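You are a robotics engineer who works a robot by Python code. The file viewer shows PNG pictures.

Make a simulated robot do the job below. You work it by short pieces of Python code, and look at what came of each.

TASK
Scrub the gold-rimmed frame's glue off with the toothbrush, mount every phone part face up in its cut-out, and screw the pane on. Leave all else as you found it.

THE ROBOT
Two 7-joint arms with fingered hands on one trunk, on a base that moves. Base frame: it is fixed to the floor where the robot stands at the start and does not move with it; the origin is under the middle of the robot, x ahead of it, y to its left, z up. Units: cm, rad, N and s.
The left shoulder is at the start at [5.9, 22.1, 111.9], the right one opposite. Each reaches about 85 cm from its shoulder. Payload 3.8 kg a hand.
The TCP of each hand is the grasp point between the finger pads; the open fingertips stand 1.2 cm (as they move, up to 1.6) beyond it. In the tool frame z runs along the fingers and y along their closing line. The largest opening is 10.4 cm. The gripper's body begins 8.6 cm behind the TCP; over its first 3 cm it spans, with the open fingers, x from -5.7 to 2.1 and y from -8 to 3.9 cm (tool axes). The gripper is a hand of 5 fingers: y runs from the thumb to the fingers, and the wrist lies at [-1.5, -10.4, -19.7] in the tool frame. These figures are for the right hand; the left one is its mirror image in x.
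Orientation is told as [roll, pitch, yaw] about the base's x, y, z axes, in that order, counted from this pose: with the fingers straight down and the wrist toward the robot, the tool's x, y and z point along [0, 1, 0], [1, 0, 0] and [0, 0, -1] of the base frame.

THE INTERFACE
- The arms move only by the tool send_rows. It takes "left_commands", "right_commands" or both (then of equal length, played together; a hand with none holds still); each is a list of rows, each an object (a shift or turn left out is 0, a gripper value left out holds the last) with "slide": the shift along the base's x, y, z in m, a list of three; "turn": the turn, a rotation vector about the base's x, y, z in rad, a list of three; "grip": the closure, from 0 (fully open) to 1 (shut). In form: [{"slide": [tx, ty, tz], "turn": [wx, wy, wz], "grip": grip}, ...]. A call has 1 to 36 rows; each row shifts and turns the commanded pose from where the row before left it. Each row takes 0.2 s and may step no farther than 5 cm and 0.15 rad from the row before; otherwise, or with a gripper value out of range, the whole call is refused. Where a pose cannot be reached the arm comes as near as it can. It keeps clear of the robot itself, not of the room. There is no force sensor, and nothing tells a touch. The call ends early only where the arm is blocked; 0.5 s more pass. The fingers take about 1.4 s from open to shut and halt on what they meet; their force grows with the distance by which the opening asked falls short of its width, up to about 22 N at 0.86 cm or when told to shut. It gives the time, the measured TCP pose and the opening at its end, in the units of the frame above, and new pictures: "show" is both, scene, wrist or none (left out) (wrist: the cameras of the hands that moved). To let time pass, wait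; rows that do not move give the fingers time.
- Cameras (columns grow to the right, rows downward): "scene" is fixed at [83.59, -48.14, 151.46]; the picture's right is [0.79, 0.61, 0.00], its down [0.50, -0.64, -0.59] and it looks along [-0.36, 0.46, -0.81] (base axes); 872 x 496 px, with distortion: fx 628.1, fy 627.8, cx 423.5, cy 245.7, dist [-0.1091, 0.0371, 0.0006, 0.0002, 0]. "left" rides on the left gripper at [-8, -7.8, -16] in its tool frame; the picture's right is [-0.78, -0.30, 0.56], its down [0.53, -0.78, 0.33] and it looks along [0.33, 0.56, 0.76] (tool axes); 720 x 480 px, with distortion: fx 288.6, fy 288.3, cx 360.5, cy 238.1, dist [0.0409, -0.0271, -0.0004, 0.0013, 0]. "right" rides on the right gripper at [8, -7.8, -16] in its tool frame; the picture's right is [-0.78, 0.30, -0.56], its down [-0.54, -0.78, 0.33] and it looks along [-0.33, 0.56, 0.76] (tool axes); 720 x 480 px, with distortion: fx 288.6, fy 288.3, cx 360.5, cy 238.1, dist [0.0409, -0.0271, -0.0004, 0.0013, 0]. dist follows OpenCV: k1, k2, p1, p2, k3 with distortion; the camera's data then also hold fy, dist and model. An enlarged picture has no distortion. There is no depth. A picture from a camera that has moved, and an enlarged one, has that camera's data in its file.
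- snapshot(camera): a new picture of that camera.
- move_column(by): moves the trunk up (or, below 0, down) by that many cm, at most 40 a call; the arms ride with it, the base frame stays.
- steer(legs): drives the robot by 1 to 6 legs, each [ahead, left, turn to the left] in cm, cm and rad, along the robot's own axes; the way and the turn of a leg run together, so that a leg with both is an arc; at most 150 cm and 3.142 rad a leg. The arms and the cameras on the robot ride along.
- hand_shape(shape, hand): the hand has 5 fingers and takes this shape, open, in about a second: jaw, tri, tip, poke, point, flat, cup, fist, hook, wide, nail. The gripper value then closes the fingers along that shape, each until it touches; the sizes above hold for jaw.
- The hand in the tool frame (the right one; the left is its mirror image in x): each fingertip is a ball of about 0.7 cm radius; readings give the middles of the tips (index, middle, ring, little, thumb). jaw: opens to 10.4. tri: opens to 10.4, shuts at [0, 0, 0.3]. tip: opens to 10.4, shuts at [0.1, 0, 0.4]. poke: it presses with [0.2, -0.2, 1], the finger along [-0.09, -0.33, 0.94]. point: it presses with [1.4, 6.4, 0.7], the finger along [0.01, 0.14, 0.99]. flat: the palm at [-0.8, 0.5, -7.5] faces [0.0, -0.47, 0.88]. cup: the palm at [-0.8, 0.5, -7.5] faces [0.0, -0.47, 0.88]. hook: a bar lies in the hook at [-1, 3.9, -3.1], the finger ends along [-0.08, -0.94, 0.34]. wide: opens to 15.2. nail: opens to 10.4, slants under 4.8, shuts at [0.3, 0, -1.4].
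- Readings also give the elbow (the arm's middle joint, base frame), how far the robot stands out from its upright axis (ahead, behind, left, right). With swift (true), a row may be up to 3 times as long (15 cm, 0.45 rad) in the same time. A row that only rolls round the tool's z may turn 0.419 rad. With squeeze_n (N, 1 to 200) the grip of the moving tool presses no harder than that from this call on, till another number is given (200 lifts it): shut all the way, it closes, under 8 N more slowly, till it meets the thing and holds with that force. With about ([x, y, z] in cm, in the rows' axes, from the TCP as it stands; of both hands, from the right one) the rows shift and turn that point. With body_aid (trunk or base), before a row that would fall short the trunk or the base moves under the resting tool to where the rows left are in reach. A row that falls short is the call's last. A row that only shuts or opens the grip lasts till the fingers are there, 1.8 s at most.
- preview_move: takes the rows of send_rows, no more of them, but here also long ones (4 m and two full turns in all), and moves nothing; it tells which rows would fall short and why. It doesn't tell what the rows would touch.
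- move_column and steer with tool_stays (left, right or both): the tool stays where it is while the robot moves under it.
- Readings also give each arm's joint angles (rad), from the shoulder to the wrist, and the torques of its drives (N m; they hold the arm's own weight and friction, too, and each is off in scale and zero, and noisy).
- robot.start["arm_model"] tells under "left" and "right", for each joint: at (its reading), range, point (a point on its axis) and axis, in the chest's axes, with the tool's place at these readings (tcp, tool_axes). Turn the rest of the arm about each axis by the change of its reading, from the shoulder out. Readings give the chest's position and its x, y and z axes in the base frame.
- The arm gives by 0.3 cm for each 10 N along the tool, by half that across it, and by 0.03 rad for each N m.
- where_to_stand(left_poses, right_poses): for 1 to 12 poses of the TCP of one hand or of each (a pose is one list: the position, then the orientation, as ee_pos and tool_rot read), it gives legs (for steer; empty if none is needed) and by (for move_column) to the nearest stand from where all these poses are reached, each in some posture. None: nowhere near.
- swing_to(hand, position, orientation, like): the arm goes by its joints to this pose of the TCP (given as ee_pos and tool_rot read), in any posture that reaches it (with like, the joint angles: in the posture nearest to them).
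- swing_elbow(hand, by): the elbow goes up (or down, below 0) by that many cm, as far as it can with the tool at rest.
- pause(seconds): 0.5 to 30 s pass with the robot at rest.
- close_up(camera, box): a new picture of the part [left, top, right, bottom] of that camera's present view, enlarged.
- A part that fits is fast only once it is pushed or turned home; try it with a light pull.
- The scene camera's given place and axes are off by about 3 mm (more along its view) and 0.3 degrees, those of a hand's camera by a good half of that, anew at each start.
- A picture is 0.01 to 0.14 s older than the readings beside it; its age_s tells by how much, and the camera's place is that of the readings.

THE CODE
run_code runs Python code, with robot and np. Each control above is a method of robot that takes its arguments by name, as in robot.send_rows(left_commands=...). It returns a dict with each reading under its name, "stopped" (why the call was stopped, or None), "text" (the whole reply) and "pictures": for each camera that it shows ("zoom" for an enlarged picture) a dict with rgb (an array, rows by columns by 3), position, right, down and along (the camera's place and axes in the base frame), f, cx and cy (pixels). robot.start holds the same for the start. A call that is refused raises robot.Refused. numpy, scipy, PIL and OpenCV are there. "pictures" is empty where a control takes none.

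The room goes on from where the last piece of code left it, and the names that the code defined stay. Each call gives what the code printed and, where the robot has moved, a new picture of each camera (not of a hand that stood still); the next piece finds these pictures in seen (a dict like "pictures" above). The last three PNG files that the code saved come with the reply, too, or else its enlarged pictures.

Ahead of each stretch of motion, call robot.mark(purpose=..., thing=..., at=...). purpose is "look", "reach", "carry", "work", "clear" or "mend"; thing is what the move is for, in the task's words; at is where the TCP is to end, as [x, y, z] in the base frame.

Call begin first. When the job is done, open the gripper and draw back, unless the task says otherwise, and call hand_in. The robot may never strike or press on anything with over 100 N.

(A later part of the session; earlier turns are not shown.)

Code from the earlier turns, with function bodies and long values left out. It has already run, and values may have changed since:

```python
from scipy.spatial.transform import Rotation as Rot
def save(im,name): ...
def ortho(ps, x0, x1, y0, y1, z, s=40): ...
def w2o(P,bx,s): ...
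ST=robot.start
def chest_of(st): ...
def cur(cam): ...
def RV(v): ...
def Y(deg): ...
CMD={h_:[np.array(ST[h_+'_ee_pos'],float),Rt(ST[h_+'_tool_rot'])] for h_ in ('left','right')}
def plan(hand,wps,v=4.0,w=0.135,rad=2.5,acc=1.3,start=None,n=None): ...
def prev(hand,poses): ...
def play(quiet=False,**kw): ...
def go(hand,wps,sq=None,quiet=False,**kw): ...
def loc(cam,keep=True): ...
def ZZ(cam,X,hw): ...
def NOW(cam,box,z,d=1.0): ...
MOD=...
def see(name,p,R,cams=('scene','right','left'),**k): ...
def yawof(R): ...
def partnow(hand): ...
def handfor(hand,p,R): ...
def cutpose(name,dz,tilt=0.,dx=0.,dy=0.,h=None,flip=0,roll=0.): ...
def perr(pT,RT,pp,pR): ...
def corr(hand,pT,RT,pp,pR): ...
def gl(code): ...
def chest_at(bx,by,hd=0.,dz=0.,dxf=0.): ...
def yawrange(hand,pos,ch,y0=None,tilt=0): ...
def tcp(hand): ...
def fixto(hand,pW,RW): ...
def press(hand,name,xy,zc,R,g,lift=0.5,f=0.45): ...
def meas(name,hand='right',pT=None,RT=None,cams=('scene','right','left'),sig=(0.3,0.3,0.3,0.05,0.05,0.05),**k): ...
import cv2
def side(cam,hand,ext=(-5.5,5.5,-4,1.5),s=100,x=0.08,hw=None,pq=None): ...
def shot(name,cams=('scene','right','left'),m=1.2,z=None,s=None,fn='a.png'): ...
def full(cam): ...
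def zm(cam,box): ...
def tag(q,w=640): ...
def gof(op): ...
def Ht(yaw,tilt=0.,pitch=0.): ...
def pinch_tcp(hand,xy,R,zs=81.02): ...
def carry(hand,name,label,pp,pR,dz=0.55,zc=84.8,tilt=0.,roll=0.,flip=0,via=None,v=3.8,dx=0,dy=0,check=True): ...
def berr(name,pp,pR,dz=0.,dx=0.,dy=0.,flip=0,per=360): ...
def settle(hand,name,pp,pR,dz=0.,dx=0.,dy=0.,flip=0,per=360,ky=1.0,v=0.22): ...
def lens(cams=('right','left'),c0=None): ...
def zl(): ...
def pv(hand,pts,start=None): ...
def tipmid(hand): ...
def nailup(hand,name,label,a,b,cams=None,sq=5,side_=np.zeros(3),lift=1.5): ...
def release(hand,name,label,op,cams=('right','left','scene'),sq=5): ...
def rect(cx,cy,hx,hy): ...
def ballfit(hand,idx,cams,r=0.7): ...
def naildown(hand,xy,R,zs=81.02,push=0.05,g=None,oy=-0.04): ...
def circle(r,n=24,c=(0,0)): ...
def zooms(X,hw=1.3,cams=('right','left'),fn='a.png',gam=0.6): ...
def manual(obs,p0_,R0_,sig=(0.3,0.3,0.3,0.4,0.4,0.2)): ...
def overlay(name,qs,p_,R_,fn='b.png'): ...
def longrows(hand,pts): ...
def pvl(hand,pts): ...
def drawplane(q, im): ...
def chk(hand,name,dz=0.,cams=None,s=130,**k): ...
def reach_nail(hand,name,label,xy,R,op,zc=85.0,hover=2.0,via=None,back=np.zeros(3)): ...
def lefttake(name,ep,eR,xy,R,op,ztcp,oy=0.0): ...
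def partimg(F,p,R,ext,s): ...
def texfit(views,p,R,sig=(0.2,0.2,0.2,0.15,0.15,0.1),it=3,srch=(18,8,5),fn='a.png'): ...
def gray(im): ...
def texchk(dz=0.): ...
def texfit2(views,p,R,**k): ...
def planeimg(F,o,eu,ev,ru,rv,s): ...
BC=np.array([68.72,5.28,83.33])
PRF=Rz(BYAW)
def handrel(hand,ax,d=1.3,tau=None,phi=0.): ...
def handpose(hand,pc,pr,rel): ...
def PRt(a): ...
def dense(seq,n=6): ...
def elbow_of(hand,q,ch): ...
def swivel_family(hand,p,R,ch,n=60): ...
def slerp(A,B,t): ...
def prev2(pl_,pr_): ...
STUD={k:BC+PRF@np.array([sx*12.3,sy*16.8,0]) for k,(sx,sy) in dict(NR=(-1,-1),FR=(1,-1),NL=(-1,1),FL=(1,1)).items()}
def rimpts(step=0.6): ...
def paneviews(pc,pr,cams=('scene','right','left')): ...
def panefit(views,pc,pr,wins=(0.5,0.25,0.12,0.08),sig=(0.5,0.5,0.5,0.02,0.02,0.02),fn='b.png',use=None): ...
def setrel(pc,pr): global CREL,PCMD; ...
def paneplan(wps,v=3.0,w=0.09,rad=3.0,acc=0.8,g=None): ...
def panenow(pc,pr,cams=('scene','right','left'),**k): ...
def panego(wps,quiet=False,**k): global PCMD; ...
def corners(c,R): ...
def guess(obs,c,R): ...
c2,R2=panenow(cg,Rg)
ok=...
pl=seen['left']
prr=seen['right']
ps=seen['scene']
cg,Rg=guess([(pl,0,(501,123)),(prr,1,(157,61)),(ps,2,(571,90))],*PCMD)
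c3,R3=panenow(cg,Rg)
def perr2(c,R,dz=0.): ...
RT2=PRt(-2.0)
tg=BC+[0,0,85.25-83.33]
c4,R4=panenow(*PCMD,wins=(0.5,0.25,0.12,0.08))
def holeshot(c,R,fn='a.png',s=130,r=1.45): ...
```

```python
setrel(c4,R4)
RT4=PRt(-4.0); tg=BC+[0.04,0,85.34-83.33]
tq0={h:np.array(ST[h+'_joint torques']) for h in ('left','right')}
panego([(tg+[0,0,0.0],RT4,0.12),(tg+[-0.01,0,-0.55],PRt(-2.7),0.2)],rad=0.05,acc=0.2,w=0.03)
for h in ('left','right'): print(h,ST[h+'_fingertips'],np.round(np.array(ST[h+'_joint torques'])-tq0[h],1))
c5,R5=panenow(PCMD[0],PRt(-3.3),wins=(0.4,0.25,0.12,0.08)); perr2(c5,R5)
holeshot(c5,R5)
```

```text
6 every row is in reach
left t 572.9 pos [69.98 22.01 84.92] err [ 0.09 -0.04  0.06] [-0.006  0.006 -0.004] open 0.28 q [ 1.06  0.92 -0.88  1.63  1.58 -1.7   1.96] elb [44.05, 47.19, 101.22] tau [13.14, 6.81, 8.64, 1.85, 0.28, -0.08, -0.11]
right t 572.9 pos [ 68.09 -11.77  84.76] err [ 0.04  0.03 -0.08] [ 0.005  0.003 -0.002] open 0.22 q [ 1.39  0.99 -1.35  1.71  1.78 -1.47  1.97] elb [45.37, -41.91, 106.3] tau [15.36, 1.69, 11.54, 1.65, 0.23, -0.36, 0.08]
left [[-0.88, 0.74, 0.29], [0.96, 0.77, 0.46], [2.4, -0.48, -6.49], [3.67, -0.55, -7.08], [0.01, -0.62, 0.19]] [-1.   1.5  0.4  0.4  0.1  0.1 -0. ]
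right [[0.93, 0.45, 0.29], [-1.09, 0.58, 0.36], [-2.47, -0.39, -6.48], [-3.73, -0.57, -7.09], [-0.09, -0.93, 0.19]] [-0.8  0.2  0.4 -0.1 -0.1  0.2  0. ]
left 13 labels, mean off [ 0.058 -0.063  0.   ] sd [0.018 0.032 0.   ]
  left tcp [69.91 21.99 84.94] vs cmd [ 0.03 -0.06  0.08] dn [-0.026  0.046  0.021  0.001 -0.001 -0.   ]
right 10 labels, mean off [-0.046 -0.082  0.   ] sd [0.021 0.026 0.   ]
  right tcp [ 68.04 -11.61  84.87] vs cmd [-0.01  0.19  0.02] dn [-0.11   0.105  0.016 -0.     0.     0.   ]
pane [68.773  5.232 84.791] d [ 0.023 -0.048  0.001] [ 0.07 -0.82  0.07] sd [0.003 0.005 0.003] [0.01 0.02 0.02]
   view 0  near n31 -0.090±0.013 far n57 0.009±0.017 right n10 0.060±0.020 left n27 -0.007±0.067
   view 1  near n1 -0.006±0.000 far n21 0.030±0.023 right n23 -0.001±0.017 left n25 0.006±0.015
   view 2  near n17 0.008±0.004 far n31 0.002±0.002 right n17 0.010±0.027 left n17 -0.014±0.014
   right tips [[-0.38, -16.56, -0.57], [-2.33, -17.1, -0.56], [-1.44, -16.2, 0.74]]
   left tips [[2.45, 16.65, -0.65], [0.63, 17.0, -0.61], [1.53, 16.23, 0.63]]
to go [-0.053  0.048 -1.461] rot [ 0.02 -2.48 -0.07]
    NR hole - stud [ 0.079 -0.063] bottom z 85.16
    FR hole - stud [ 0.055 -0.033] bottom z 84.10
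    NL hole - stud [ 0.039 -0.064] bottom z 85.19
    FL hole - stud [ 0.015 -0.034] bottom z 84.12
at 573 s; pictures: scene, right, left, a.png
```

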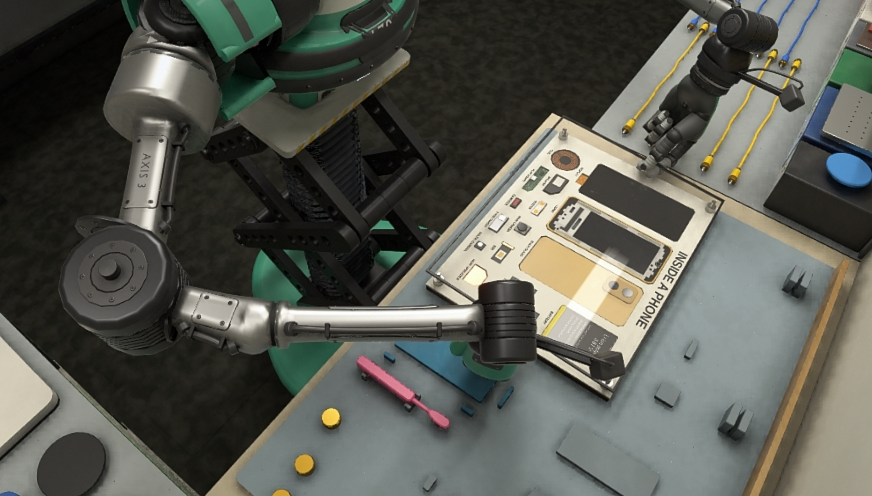

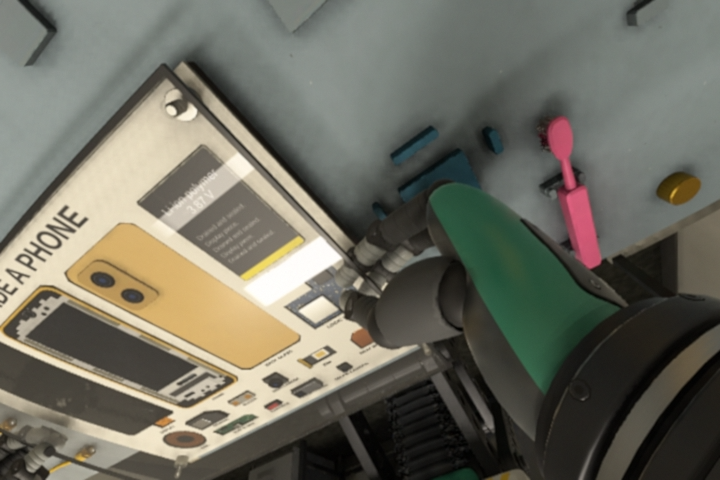

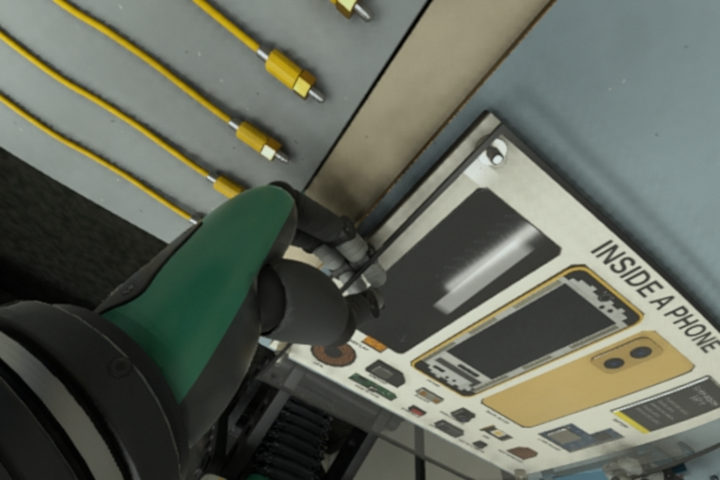

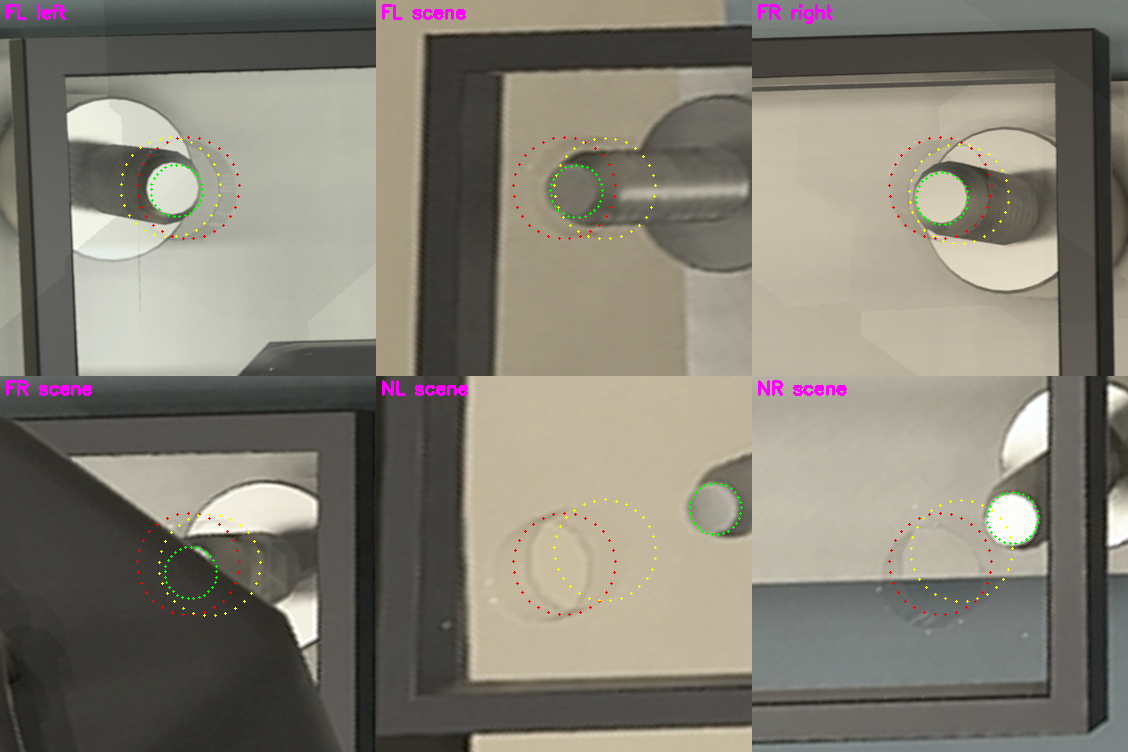

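```python
c5b=c5+[0,0,0.04]; R5b=RV([0,np.radians(0.3),0])@R5
setrel(c5b,R5b)
tq0={h:np.array(ST[h+'_joint torques']) for h in ('left','right')}
panego([(BC+[0.015,-0.01,84.15-83.33],PRt(0.2),0.15)],rad=0.05,acc=0.2,w=0.02)
for h in ('left','right'): print(h,ST[h+'_fingertips'],np.round(np.array(ST[h+'_joint torques'])-tq0[h],1))
c6,R6=panenow(PCMD[0],PRt(-0.5),wins=(0.4,0.25,0.12,0.08)); perr2(c6,R6)
holeshot(c6,R6)
```

```text
11 every row is in reach
left t 575.5 pos [69.83 21.98 84.29] err [-0.04 -0.1   0.05] [-0.002  0.007 -0.005] open 0.27 q [ 1.03  0.95 -0.87  1.67  1.55 -1.64  1.95] elb [43.09, 47.65, 101.23] tau [11.62, 6.29, 7.14, 1.58, 0.38, -0.29, -0.2]
right t 575.5 pos [ 68.01 -11.72  84.18] err [0.02 0.04 0.06] [0.001 0.006 0.   ] open 0.12 q [ 1.38  1.01 -1.35  1.75  1.74 -1.42  1.97] elb [45.05, -42.08, 106.02] tau [15.64, 1.62, 11.16, 1.31, -0.01, 0.28, 0.13]
left [[-0.88, 0.74, 0.29], [0.96, 0.77, 0.46], [2.4, -0.48, -6.49], [3.67, -0.55, -7.08], [-0.06, -0.74, 0.21]] [-1.5 -0.5 -1.5 -0.3  0.1 -0.2 -0.1]
right [[0.87, 0.46, 0.42], [-0.81, 0.46, 0.27], [-2.47, -0.39, -6.48], [-3.73, -0.57, -7.09], [0.04, -1.0, 0.23]] [ 0.3 -0.1 -0.4 -0.3 -0.2  0.6  0. ]
left 13 labels, mean off [-0.124 -0.222  0.   ] sd [0.06  0.051 0.   ]
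  left tcp [69.85 22.12 84.32] vs cmd [-0.01  0.03  0.07] dn [-0.058 -0.096  0.015 -0.    -0.    -0.001]
right 10 labels, mean off [-0.179  0.282  0.   ] sd [0.081 0.093 0.   ]
  right tcp [ 68.03 -11.63  84.12] vs cmd [0.05 0.13 0.  ] dn [-0.036 -0.035  0.05   0.001  0.     0.   ]
pane [68.758  5.318 84.163] d [0.023 0.048 0.013] [-0.11 -1.86  0.29] sd [0.003 0.004 0.004] [0.01 0.04 0.01]
   view 0  near n55 -0.026±0.032 far n40 0.013±0.013 right n11 -0.003±0.023 left n38 0.002±0.030
   view 1  far n21 0.007±0.004 right n24 0.006±0.017 left n9 0.004±0.016
   view 2  far n29 0.005±0.006 right n13 -0.017±0.017 left n18 -0.006±0.009
   right tips [[-0.54, -16.58, -0.75], [-2.12, -17.14, -0.52], [-1.37, -16.2, 0.67]]
   left tips [[2.46, 16.69, -0.7], [0.65, 17.05, -0.63], [1.62, 16.17, 0.67]]
to go [-0.038 -0.038 -0.833] rot [ 0.12  1.36 -0.29]
    NR hole - stud [ 0.131 -0.022] bottom z 83.77
    FR hole - stud [0.12  0.102] bottom z 84.35
    NL hole - stud [-0.037 -0.027] bottom z 83.67
    FL hole - stud [-0.048  0.097] bottom z 84.26
at 575 s; pictures: scene, right, left, a.png
```

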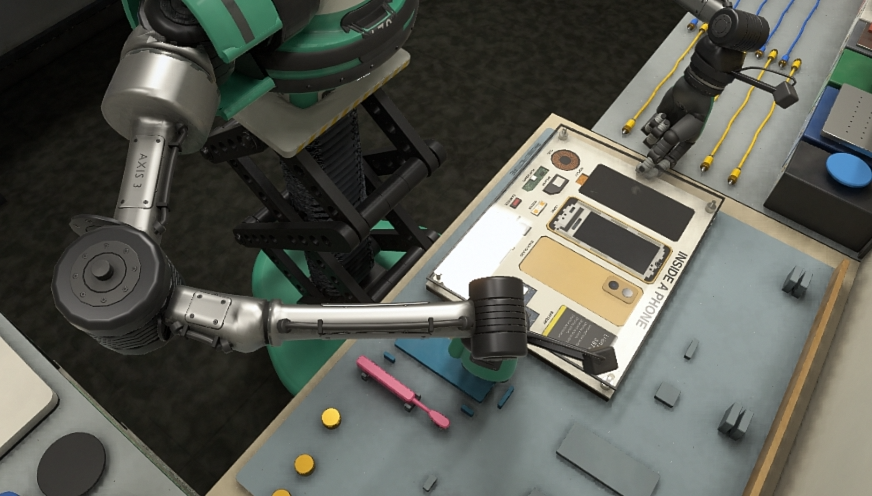

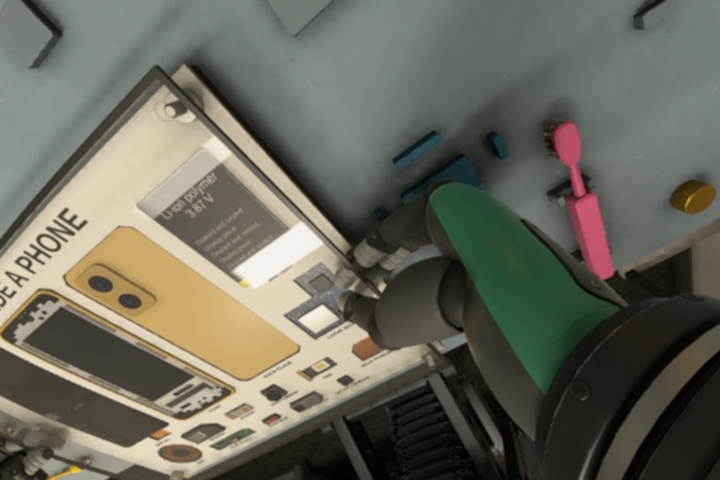

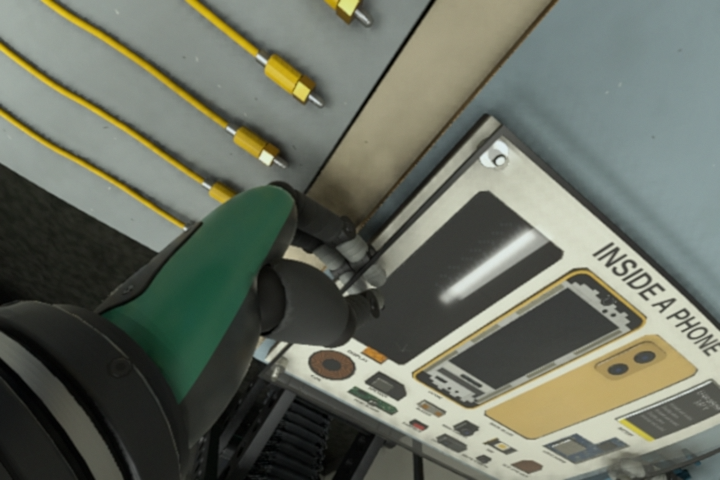

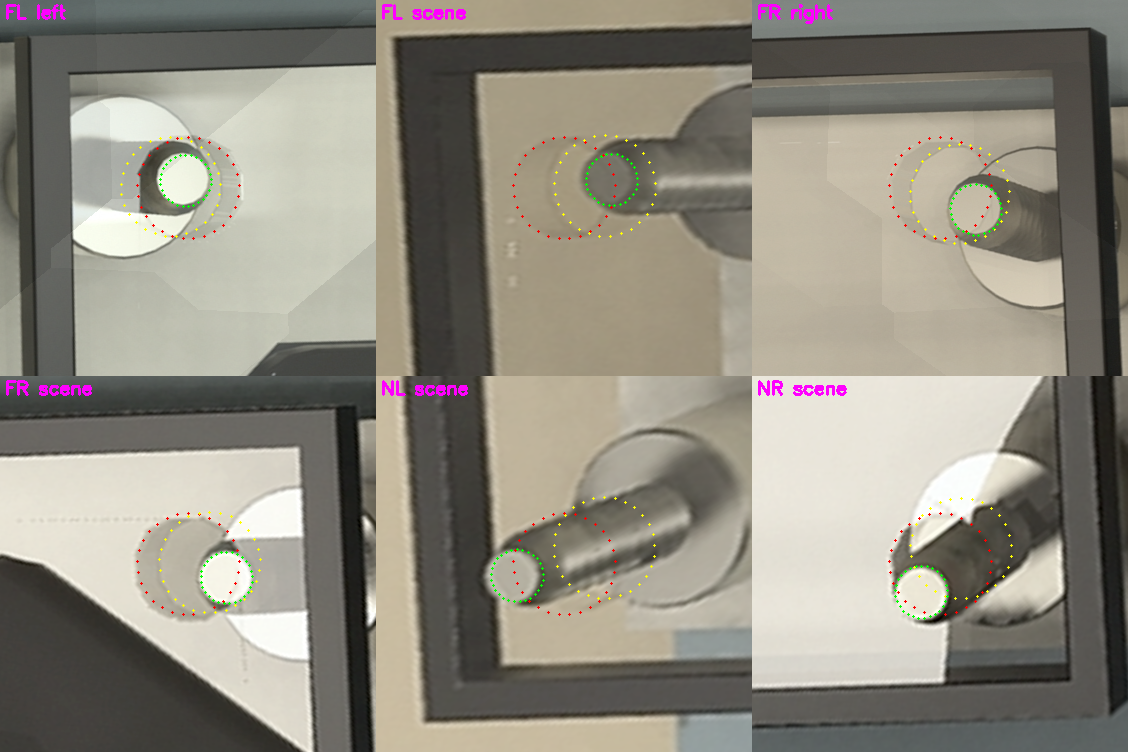

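```python
setrel(c6,R6)
tq0={h:np.array(ST[h+'_joint torques']) for h in ('left','right')}
panego([(BC+[0.0,-0.01,c6[2]-83.33],PRt(1.2),0.1),(BC+[0.0,-0.01,84.08-83.33],PRt(-0.2),0.1)],rad=0.02,acc=0.2,w=0.015)
for h in ('left','right'): print(h,ST[h+'_fingertips'],np.round(np.array(ST[h+'_joint torques'])-tq0[h],1))
c7,R7=panenow(PCMD[0],PRt(0.2),wins=(0.4,0.25,0.12,0.08)); perr2(c7,R7)
holeshot(c7,R7)
```

```text
10 every row is in reach
left t 578.0 pos [69.91 22.   84.39] err [-0.   -0.03  0.23] [-0.005  0.003 -0.002] open 0.27 q [ 1.04  0.93 -0.88  1.64  1.56 -1.67  1.94] elb [43.7, 47.33, 101.22] tau [11.75, 4.25, 6.69, 1.88, 0.17, 0.55, -0.07]
right t 578.0 pos [ 67.82 -11.97  84.  ] err [-0.04 -0.16 -0.02] [-0.005 -0.004 -0.003] open 0.1 q [ 1.37  1.01 -1.35  1.74  1.75 -1.43  1.98] elb [45.05, -42.08, 106.02] tau [15.3, 1.0, 10.37, 1.34, 0.02, 0.02, 0.11]
left [[-0.88, 0.74, 0.29], [0.96, 0.77, 0.46], [2.4, -0.48, -6.49], [3.67, -0.55, -7.08], [-0.06, -0.74, 0.21]] [ 0.1 -2.  -0.4  0.3 -0.2  0.8  0.1]
right [[0.87, 0.46, 0.42], [-0.52, 0.48, 0.29], [-2.47, -0.39, -6.48], [-3.73, -0.57, -7.09], [0.09, -1.01, 0.33]] [-0.3 -0.6 -0.8  0.   0.  -0.3 -0. ]
left 13 labels, mean off [ 0.063 -0.19   0.   ] sd [0.045 0.051 0.   ]
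  left tcp [69.92 22.08 84.32] vs cmd [0.01 0.05 0.16] dn [-0.064 -0.024  0.066  0.001 -0.001 -0.   ]
right 11 labels, mean off [-0.116  0.081  0.   ] sd [0.067 0.053 0.   ]
  right tcp [ 67.8  -11.76  84.07] vs cmd [-0.06  0.04  0.05] dn [-0.112  0.069  0.059  0.    -0.    -0.   ]
pane [68.741  5.269 84.123] d [ 0.021 -0.001  0.043] [0.09 0.26 0.01] sd [0.002 0.004 0.003] [0.01 0.02 0.01]
   view 0  near n51 -0.043±0.088 far n58 0.012±0.010 right n11 -0.003±0.030 left n38 -0.005±0.027
   view 1  near n3 -0.012±0.001 far n20 0.011±0.005 right n21 0.013±0.004 left n25 0.009±0.008
   view 2  near n14 -0.005±0.006 far n30 0.010±0.004 right n17 -0.012±0.005 left n17 -0.008±0.007
   right tips [[-0.67, -16.67, -0.71], [-1.97, -17.15, -0.54], [-1.49, -16.18, 0.66]]
   left tips [[2.46, 16.7, -0.7], [0.65, 17.06, -0.63], [1.61, 16.19, 0.68]]
to go [-0.021  0.011 -0.793] rot [-0.1  -0.06 -0.01]
    NR hole - stud [ 0.023 -0.013] bottom z 83.96
    FR hole - stud [ 0.023 -0.009] bottom z 83.93
    NL hole - stud [ 0.018 -0.013] bottom z 84.01
    FL hole - stud [ 0.018 -0.009] bottom z 83.99
at 578 s; pictures: scene, a.png
```

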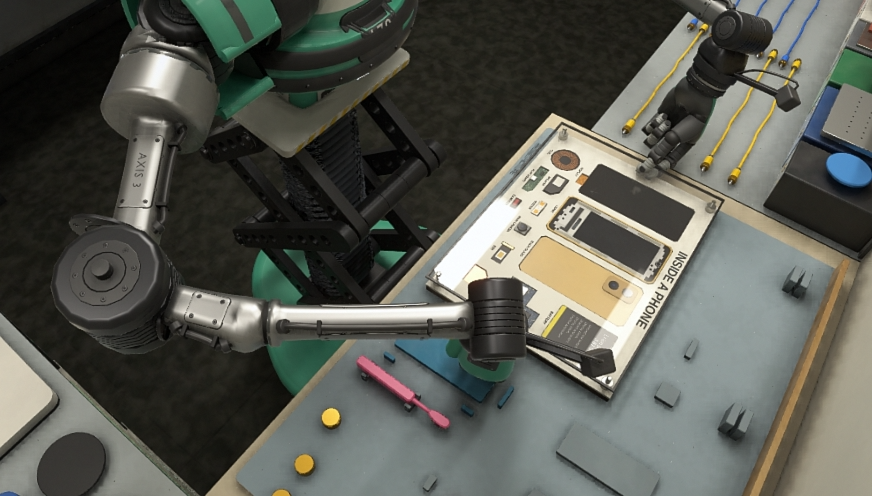

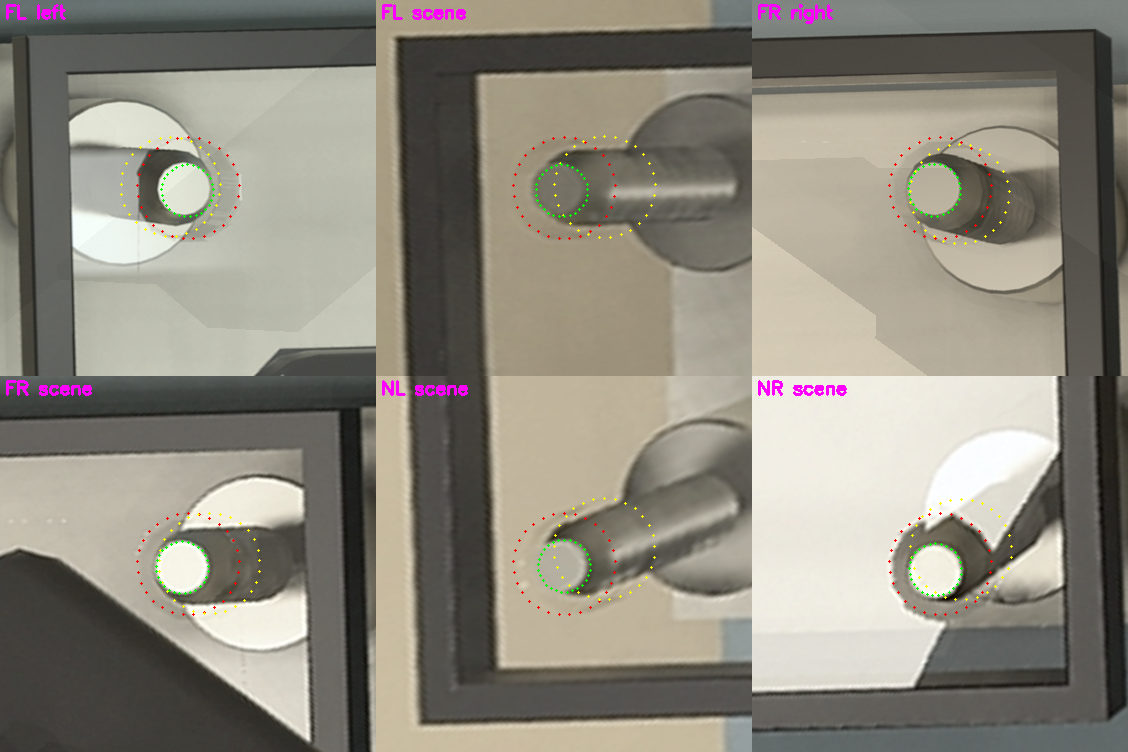

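```python
W_={}
for h,s in (('left',1),('right',-1)):
    cs,Rs=CMD[h]; out=PRF[:,1]*s
    piv=cs+Rs@np.array([0,0.55,0.35])
    def ps_(o,dz,ang):
        Q=RV(PRF[:,0]*np.radians(s*ang)); return piv+Q@(cs-piv)+out*o+np.array([0,0,dz]),Q@Rs
    W_[h]=[(*ps_(0.5,-0.15,5),1.0,0.25),(*ps_(1.1,-0.35,10),1.0,0.3),(*ps_(2.1,-0.55,12),1.0,0.4)]
    print(h,Rs[:,2].round(2),W_[h][-1][1][:,2].round(2))
pl_=plan('left',W_['left'],rad=0.2,w=0.05); pr_=plan('right',W_['right'],rad=0.2,w=0.05,n=len(pl_))
t=prev2(pl_,pr_); print(len(pl_),t)
if 'fall short' not in t:
    robot.mark(purpose='clear',thing='pane',at=[float(x) for x in W_['right'][-1][0]])
    tq0={h:np.array(ST[h+'_joint torques']) for h in ('left','right')}
    play(left=[(*CMD['left'],1.0)]+pl_,right=[(*CMD['right'],1.0)]+pr_,squeeze_n=3)
    for h in ('left','right'): print(h,ST[h+'_fingertips'],np.round(np.array(ST[h+'_joint torques'])-tq0[h],1))
    c8,R8=panenow(BC+[0,0,0.15],PRF,wins=(0.4,0.25,0.12,0.08)); perr2(c8,R8)
    holeshot(c8,R8)
```

```text
left [-0.25 -0.81 -0.53] [-0.25 -0.68 -0.69]
right [-0.29  0.81 -0.51] [-0.29  0.69 -0.67]
9 every row is in reach
left t 580.5 pos [69.8  23.82 83.88] err [-0.06 -0.17  0.28] [ 0.004  0.003 -0.001] open 0.28 q [ 1.12  0.9  -0.95  1.66  1.42 -1.78  2.02] elb [44.71, 46.65, 101.81] tau [12.26, 4.41, 6.95, 1.69, 0.02, -0.14, -0.1]
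right t 580.5 pos [ 67.85 -13.82  83.44] err [-0.07 -0.05 -0.02] [0.    0.001 0.002] open 0.11 q [ 1.47  0.98 -1.43  1.76  1.63 -1.55  2.08] elb [45.94, -41.49, 107.2] tau [13.64, 1.44, 9.36, 1.18, -0.1, -0.54, 0.1]
left [[-0.85, 0.73, 0.39], [0.95, 0.53, 0.28], [2.51, -0.56, -6.09], [3.57, -0.67, -6.69], [-0.06, -0.74, 0.21]] [ 0.5  0.2  0.3 -0.2 -0.2 -0.7 -0. ]
right [[0.85, 0.4, 0.38], [-0.95, 0.43, 0.31], [-2.44, -0.62, -6.12], [-3.6, -0.65, -6.67], [0.07, -1.25, 0.24]] [-1.7  0.4 -1.  -0.2 -0.1 -0.6 -0. ]
left 6 labels, mean off [ 0.12  -0.034  0.   ] sd [0.021 0.007 0.   ]
  left tcp [69.86 23.98 83.8 ] vs cmd [-0.   -0.01  0.21] dn [-0.077 -0.06   0.004  0.001 -0.     0.001]
right 6 labels, mean off [ 0.066 -0.123  0.   ] sd [0.026 0.015 0.   ]
  right tcp [ 67.83 -13.7   83.48] vs cmd [-0.08  0.07  0.03] dn [-0.048  0.071 -0.048 -0.    -0.    -0.   ]
pane [68.86   5.085 83.519] d [ 0.14  -0.195  0.039] [-0.66  1.65  0.44] sd [0.005 0.007 0.011] [0.03 0.05 0.02]
   view 0  near n47 0.031±0.053 far n36 0.012±0.045 right n16 0.021±0.024 left n22 -0.031±0.069
   view 1  near n15 -0.012±0.017 right n23 0.003±0.004
   view 2  far n17 -0.047±0.027 left n17 -0.017±0.041
   right tips [[-0.94, -18.54, -0.93], [-2.66, -19.03, -0.7], [-1.78, -17.71, 0.47]]
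   left tips [[2.44, 18.9, -0.36], [0.72, 19.26, 0.09], [1.6, 18.17, 0.89]]
to go [-0.14   0.195 -0.189] rot [ 0.66 -1.65 -0.44]
    NR hole - stud [ 0.275 -0.283] bottom z 83.91
    FR hole - stud [ 0.258 -0.099] bottom z 83.19
    NL hole - stud [ 0.013 -0.294] bottom z 83.55
    FL hole - stud [-0.004 -0.11 ] bottom z 82.83
at 580 s; pictures: scene, right, left, a.png
```

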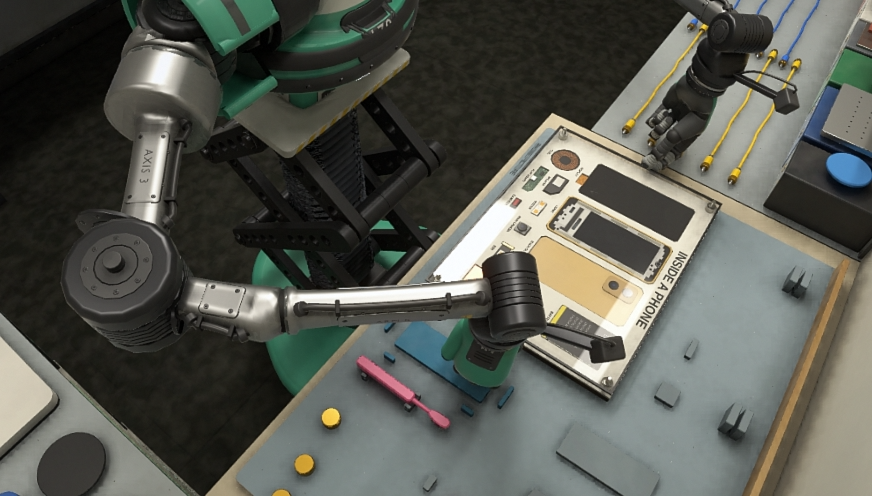

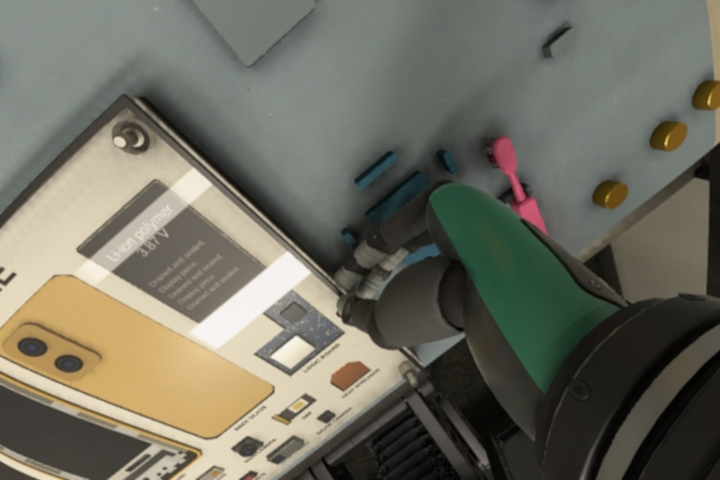

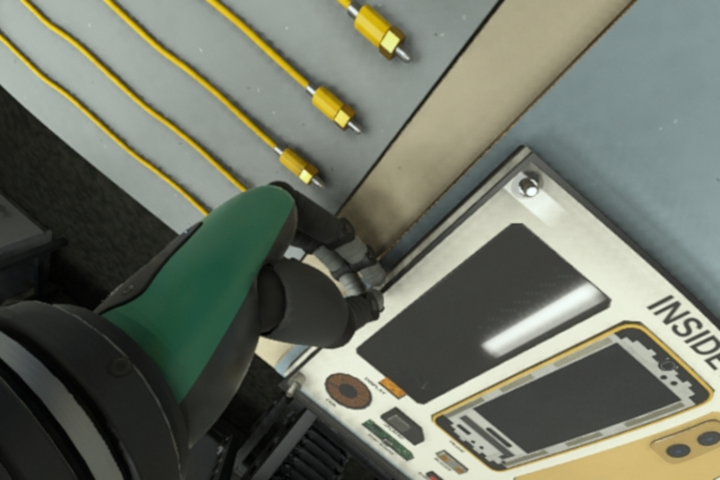

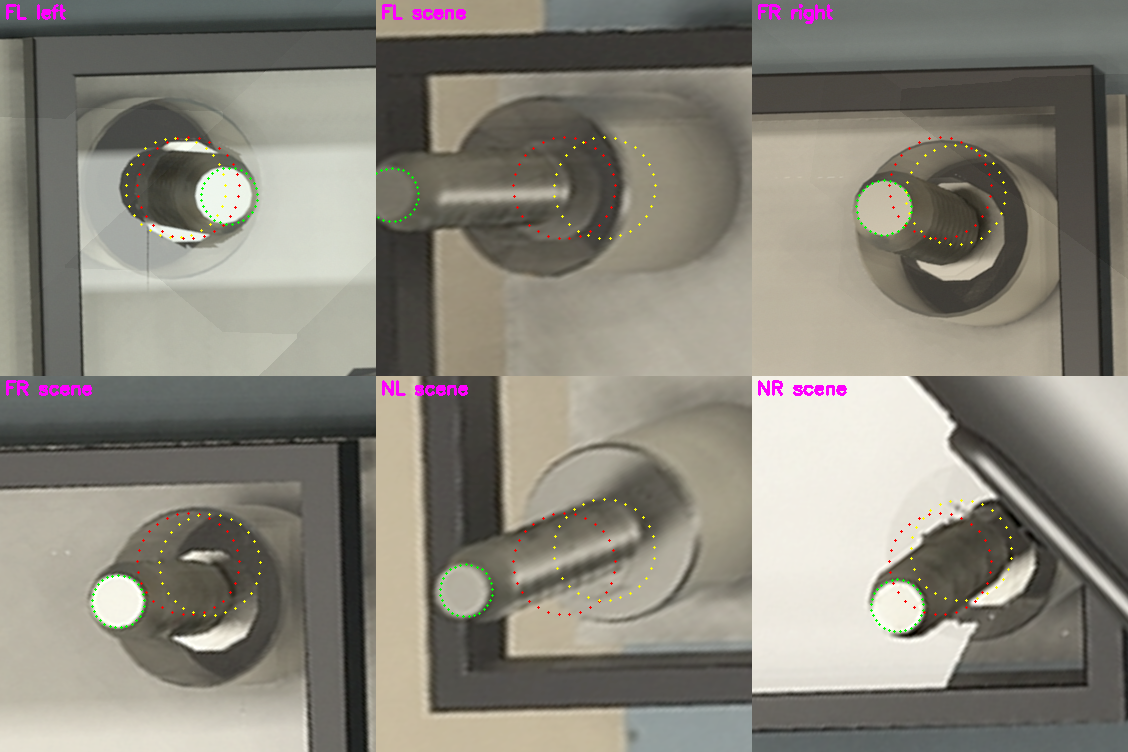

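```python
W_={}
for h,s in (('left',1),('right',-1)):
    cs,Rs=CMD[h]; out=PRF[:,1]*s
    Q=RV(PRF[:,0]*np.radians(s*12))
    W_[h]=[(cs+out*1.3+[0,0,0.5],Rs,gof(0.6),0.5),(cs+out*3.2+[0,0,5.5],Q@Rs,gof(3.4),2.0)]
pl_=plan('left',W_['left'],rad=0.6,w=0.1); pr_=plan('right',W_['right'],rad=0.6,w=0.1,n=len(pl_))
t=prev2(pl_,pr_); print(len(pl_),t)
if 'fall short' not in t:
    robot.mark(purpose='clear',thing='pane',at=[float(x) for x in W_['right'][-1][0]])
    play(left=pl_,right=pr_,squeeze_n=10)
    c8,R8=panenow(BC,PRF,wins=(0.12,0.08,0.06),sig=(0.1,0.1,0.1,0.005,0.005,0.005)); perr2(c8,R8)
    holeshot(BC,PRF)
```

```text
8 every row is in reach
left t 582.6 pos [69.64 26.81 88.94] err [-0.13 -0.38 -0.16] [-0.004 -0.001 -0.001] open 3.29 q [ 1.37  0.94 -1.12  1.7   1.43 -1.93  2.1 ] elb [45.86, 47.16, 106.32] tau [12.71, 3.55, 8.08, 0.62, 0.12, -0.25, -0.16]
right t 582.6 pos [ 67.93 -16.98  88.88] err [-0.08 -0.01 -0.08] [-0.004  0.002 -0.004] open 3.42 q [ 1.6   0.96 -1.42  1.78  1.58 -1.79  2.17] elb [46.96, -41.3, 109.63] tau [15.52, -0.13, 10.7, 1.25, 0.23, -0.3, 0.04]
left 5 labels, mean off [-0.042 -0.13   0.   ] sd [0.022 0.027 0.   ]
  left tcp [69.68 27.07 89.01] vs cmd [-0.09 -0.12 -0.09] dn [-0.077 -0.072  0.075  0.001 -0.001  0.   ]
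right 7 labels, mean off [-0.098  0.138  0.   ] sd [0.017 0.018 0.   ]
  right tcp [ 67.94 -16.86  88.9 ] vs cmd [-0.07  0.11 -0.06] dn [-0.031  0.002  0.007  0.    -0.    -0.   ]
pane [68.724  5.189 83.367] d [ 0.004 -0.091  0.037] [0.05 0.16 0.07] sd [0.004 0.004 0.009] [0.02 0.04 0.02]
   view 0  near n27 -0.017±0.012 far n18 0.006±0.015 right n20 0.003±0.009 left n43 0.002±0.010
   view 1  near n1 -0.052±0.000 far n11 0.005±0.004 right n31 0.006±0.009
   view 2  near n1 -0.047±0.000 far n15 0.012±0.006 left n25 -0.012±0.010
   right tips [[-0.58, -23.59, 3.57], [-2.19, -23.96, 4.06], [-1.82, -19.81, 6.72]]
   left tips [[2.49, 23.5, 3.83], [0.71, 23.82, 4.21], [1.37, 19.63, 6.74]]
to go [-0.004  0.091 -0.037] rot [-0.05 -0.16 -0.07]
    NR hole - stud [ 0.025 -0.105] bottom z 83.24
    FR hole - stud [ 0.024 -0.074] bottom z 83.17
    NL hole - stud [-0.017 -0.107] bottom z 83.27
    FL hole - stud [-0.018 -0.075] bottom z 83.20
at 583 s; pictures: scene, right, left, a.png
```

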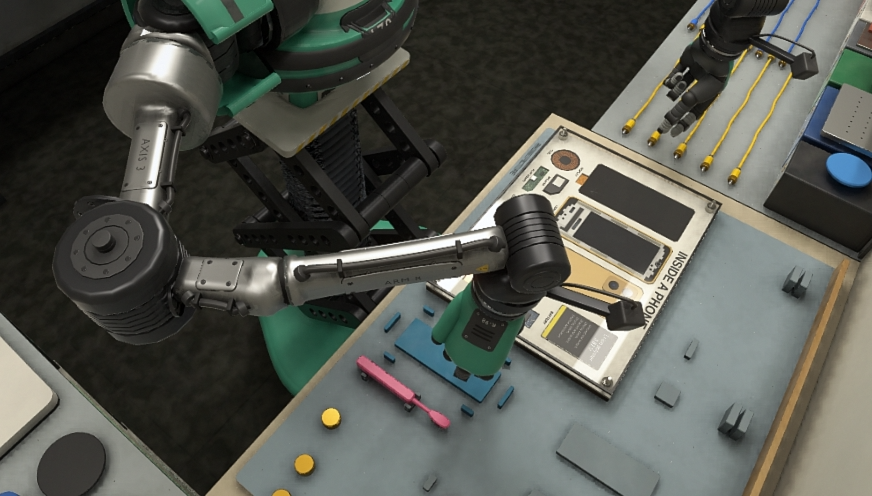

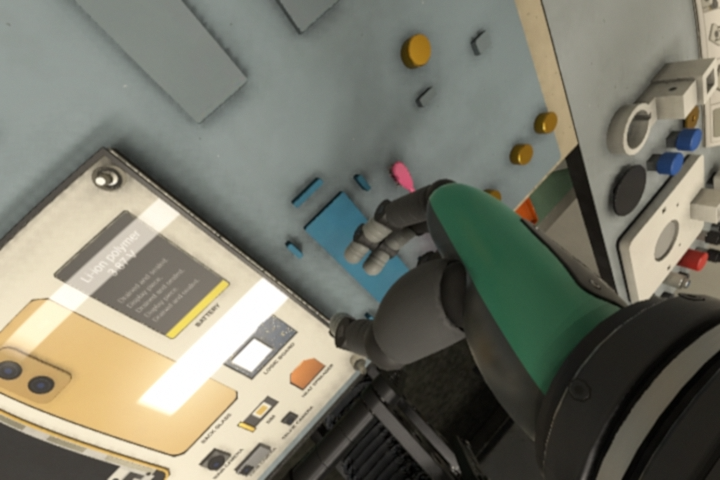

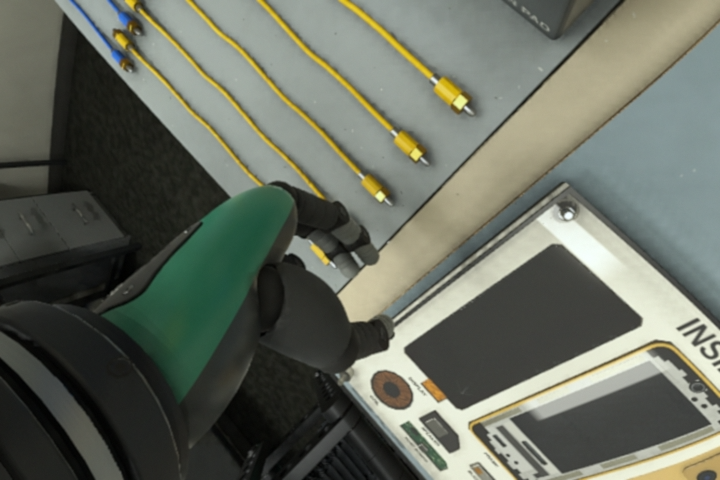

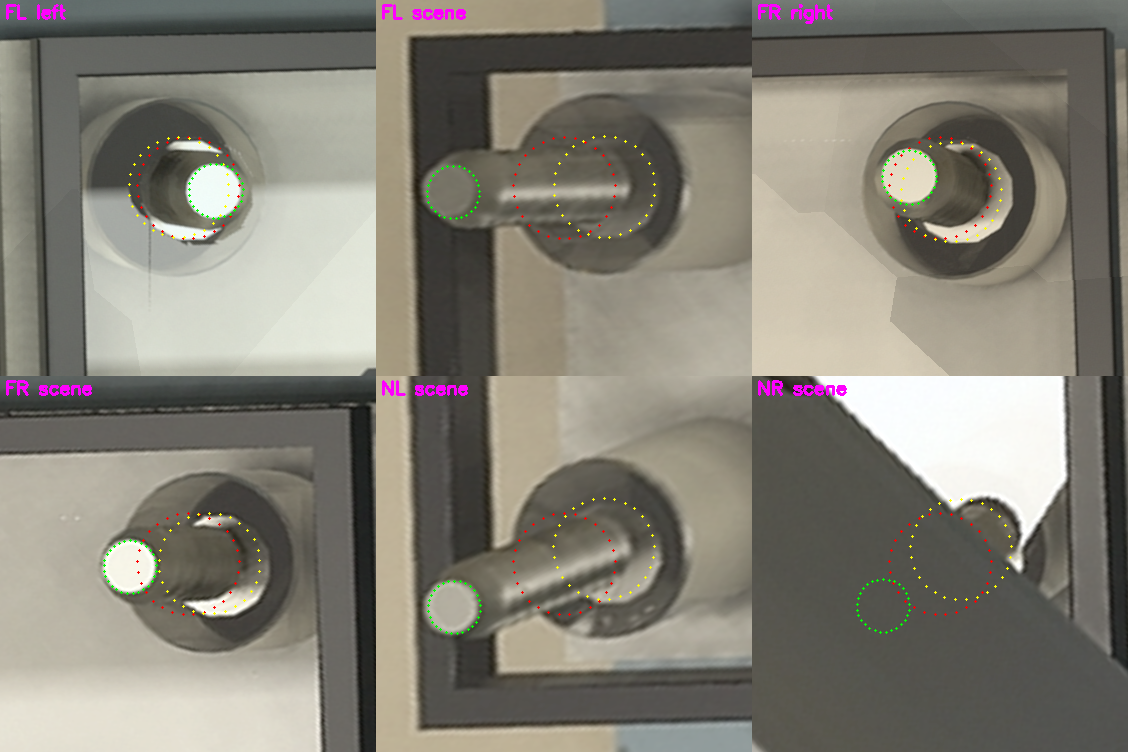

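```python
CAPS0=[(58.3,-34.3),(59.8,-40.2),(60.6,-44.7),(74.8,-33.6)]
ims=[]
for cam in ('right','scene'):
    row=[]
    for c in CAPS0:
        bx=(c[0]-2,c[0]+2,c[1]-2,c[1]+2)
        try: im=ortho(NOW(cam,bx,82.2),*bx,82.2,s=90)
        except Exception: im=np.zeros((360,360,3),np.uint8)
        row.append(np.clip(255*(im[:360,:360]/255.)**0.7,0,255).astype(np.uint8))
    ims.append(np.hstack(row))
save(np.vstack(ims),'a.png')
print(cur('right')['position'])
save(np.hstack([ZZ('right',np.array([74.8,-33.6,81.8]),30)['rgb'][:482,:720],ZZ('scene',np.array([58.3,-34.3,81.8]),30)['rgb'][:482,:720]]),'b.png')
```

```text
[ 79.55 -17.11 104.59]
at 583 s; pictures: a.png, b.png
```

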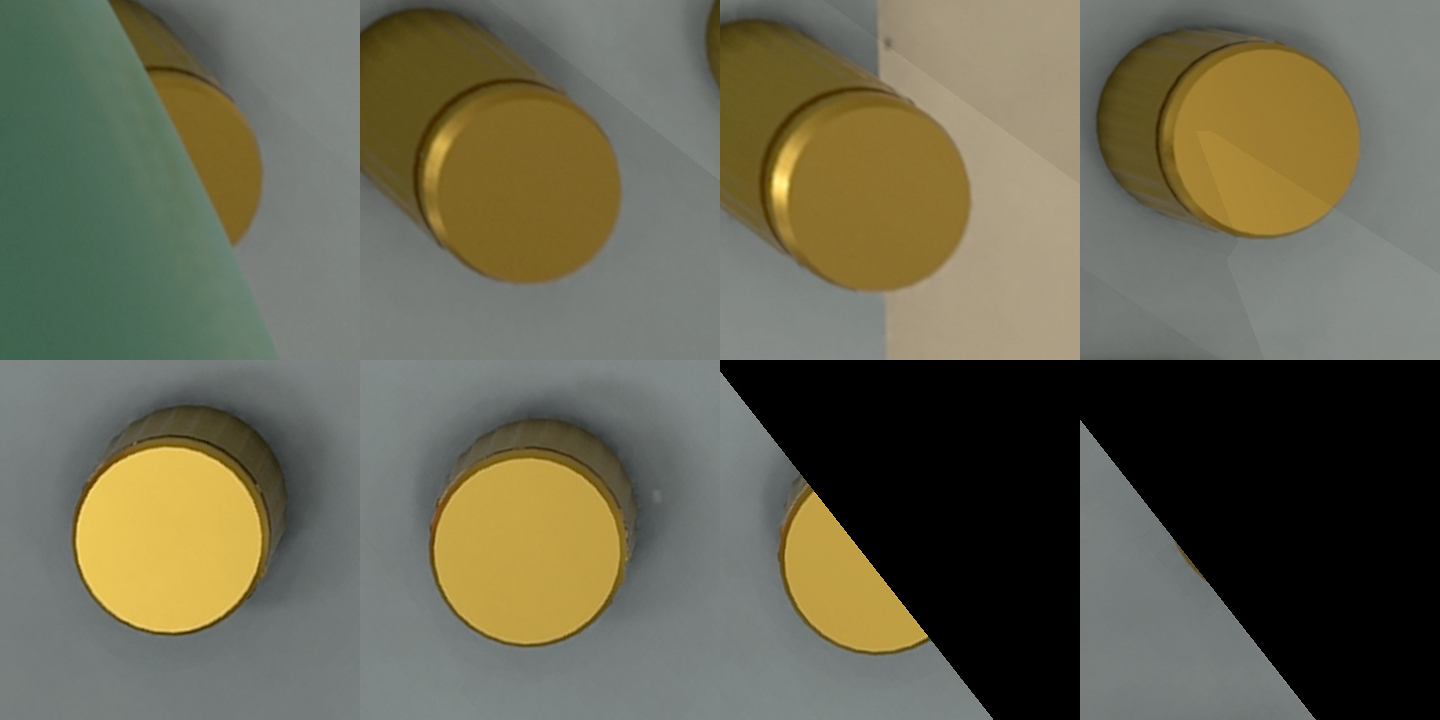

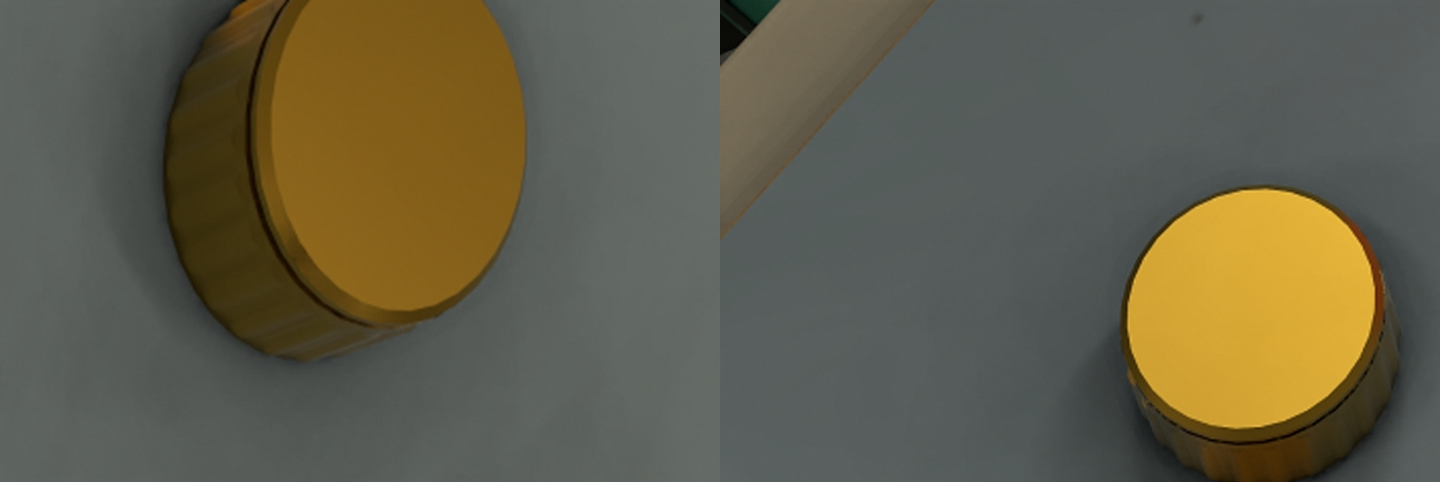

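```python
ch=chest_of(ST)
for k in STUD: print(k,'right',yawrange('right',(*STUD[k][:2],85.2),ch,y0=35),'left',yawrange('left',(*STUD[k][:2],85.2),ch,y0=-35))
CAPS=[np.array([58.3,-34.18,82.21]),np.array([59.68,-40.07,82.21]),np.array([60.4,-44.46,82.21]),np.array([75.2,-33.66,82.21])]
for c in CAPS[:2]: print('left at cap',yawrange('left',(*c[:2],82.3),ch,y0=-63))
t_=np.linspace(0,2*np.pi,36,endpoint=False)
MOD['cap']={'poly':np.c_[1.08*np.cos(t_),1.08*np.sin(t_)],'h':1.19,'H':1.19,'inner':[(np.c_[1.025*np.cos(t_),1.025*np.sin(t_)],0.0)]}
cs,Rs=CMD['right']
tg=CAPS[3]+[0,0,2.6]
wps=[(np.array([71.,-24,90]),slerp(Rs,Y(0),0.8),gof(3.4),4),(tg+[0,0.5,2.5],Y(60),gof(3.4),4),(tg,Y(60),gof(3.4),1.5)]
t=prev('right',plan('right',wps)); print(t)
robot.mark(purpose='reach',thing='cap',at=[75.2,-33.7,82.3])
go('right',wps)
print(ST['right_fingertips']); loc('right')
cp_,cR=see('cap',CAPS[3],np.eye(3),cams=('right',),sig=(0.3,0.3,0.001,0.001,0.001,0.001),wins=(0.25,0.12,0.06),show='a.png')
```

```text
NR right None left [-215, 60]
FR right [-135, 135] left [-95, 30]
NL right [-35, 190] left None
FL right [-10, 85] left [-140, 150]
left at cap None
left at cap None
every row is in reach
right t 587.5 pos [ 75.1  -33.65  84.65] err [-0.1   0.01 -0.16] [ 0.001 -0.002 -0.007] open 3.47 q [ 1.46  1.28 -1.43  1.45  2.07 -1.05 -1.06] elb [38.56, -45.93, 109.08] tau [13.4, 1.02, 11.35, 1.3, 0.64, 0.67, 0.05]
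[[0.91, 2.47, 0.5], [-0.78, 2.57, 0.25], [-2.49, -0.72, -5.53], [-3.65, -0.81, -6.22], [-0.15, -2.49, 0.34]]
right 2 labels, mean off [0.127 0.29  0.   ] sd [0.037 0.032 0.   ]
  right tcp [ 75.11 -33.58  84.8 ] vs cmd [-0.09  0.08 -0.01] dn [ 0.001 -0.019 -0.021  0.     0.     0.   ]
cap p [ 75.193 -33.614  82.21 ] rpy [-0.    0.01 -0.  ] h 1.19 sd [0.005 0.005 0.001] [0.06 0.06 0.06] inl [53, 13, 49]
at 588 s; pictures: scene, right, a.png
```

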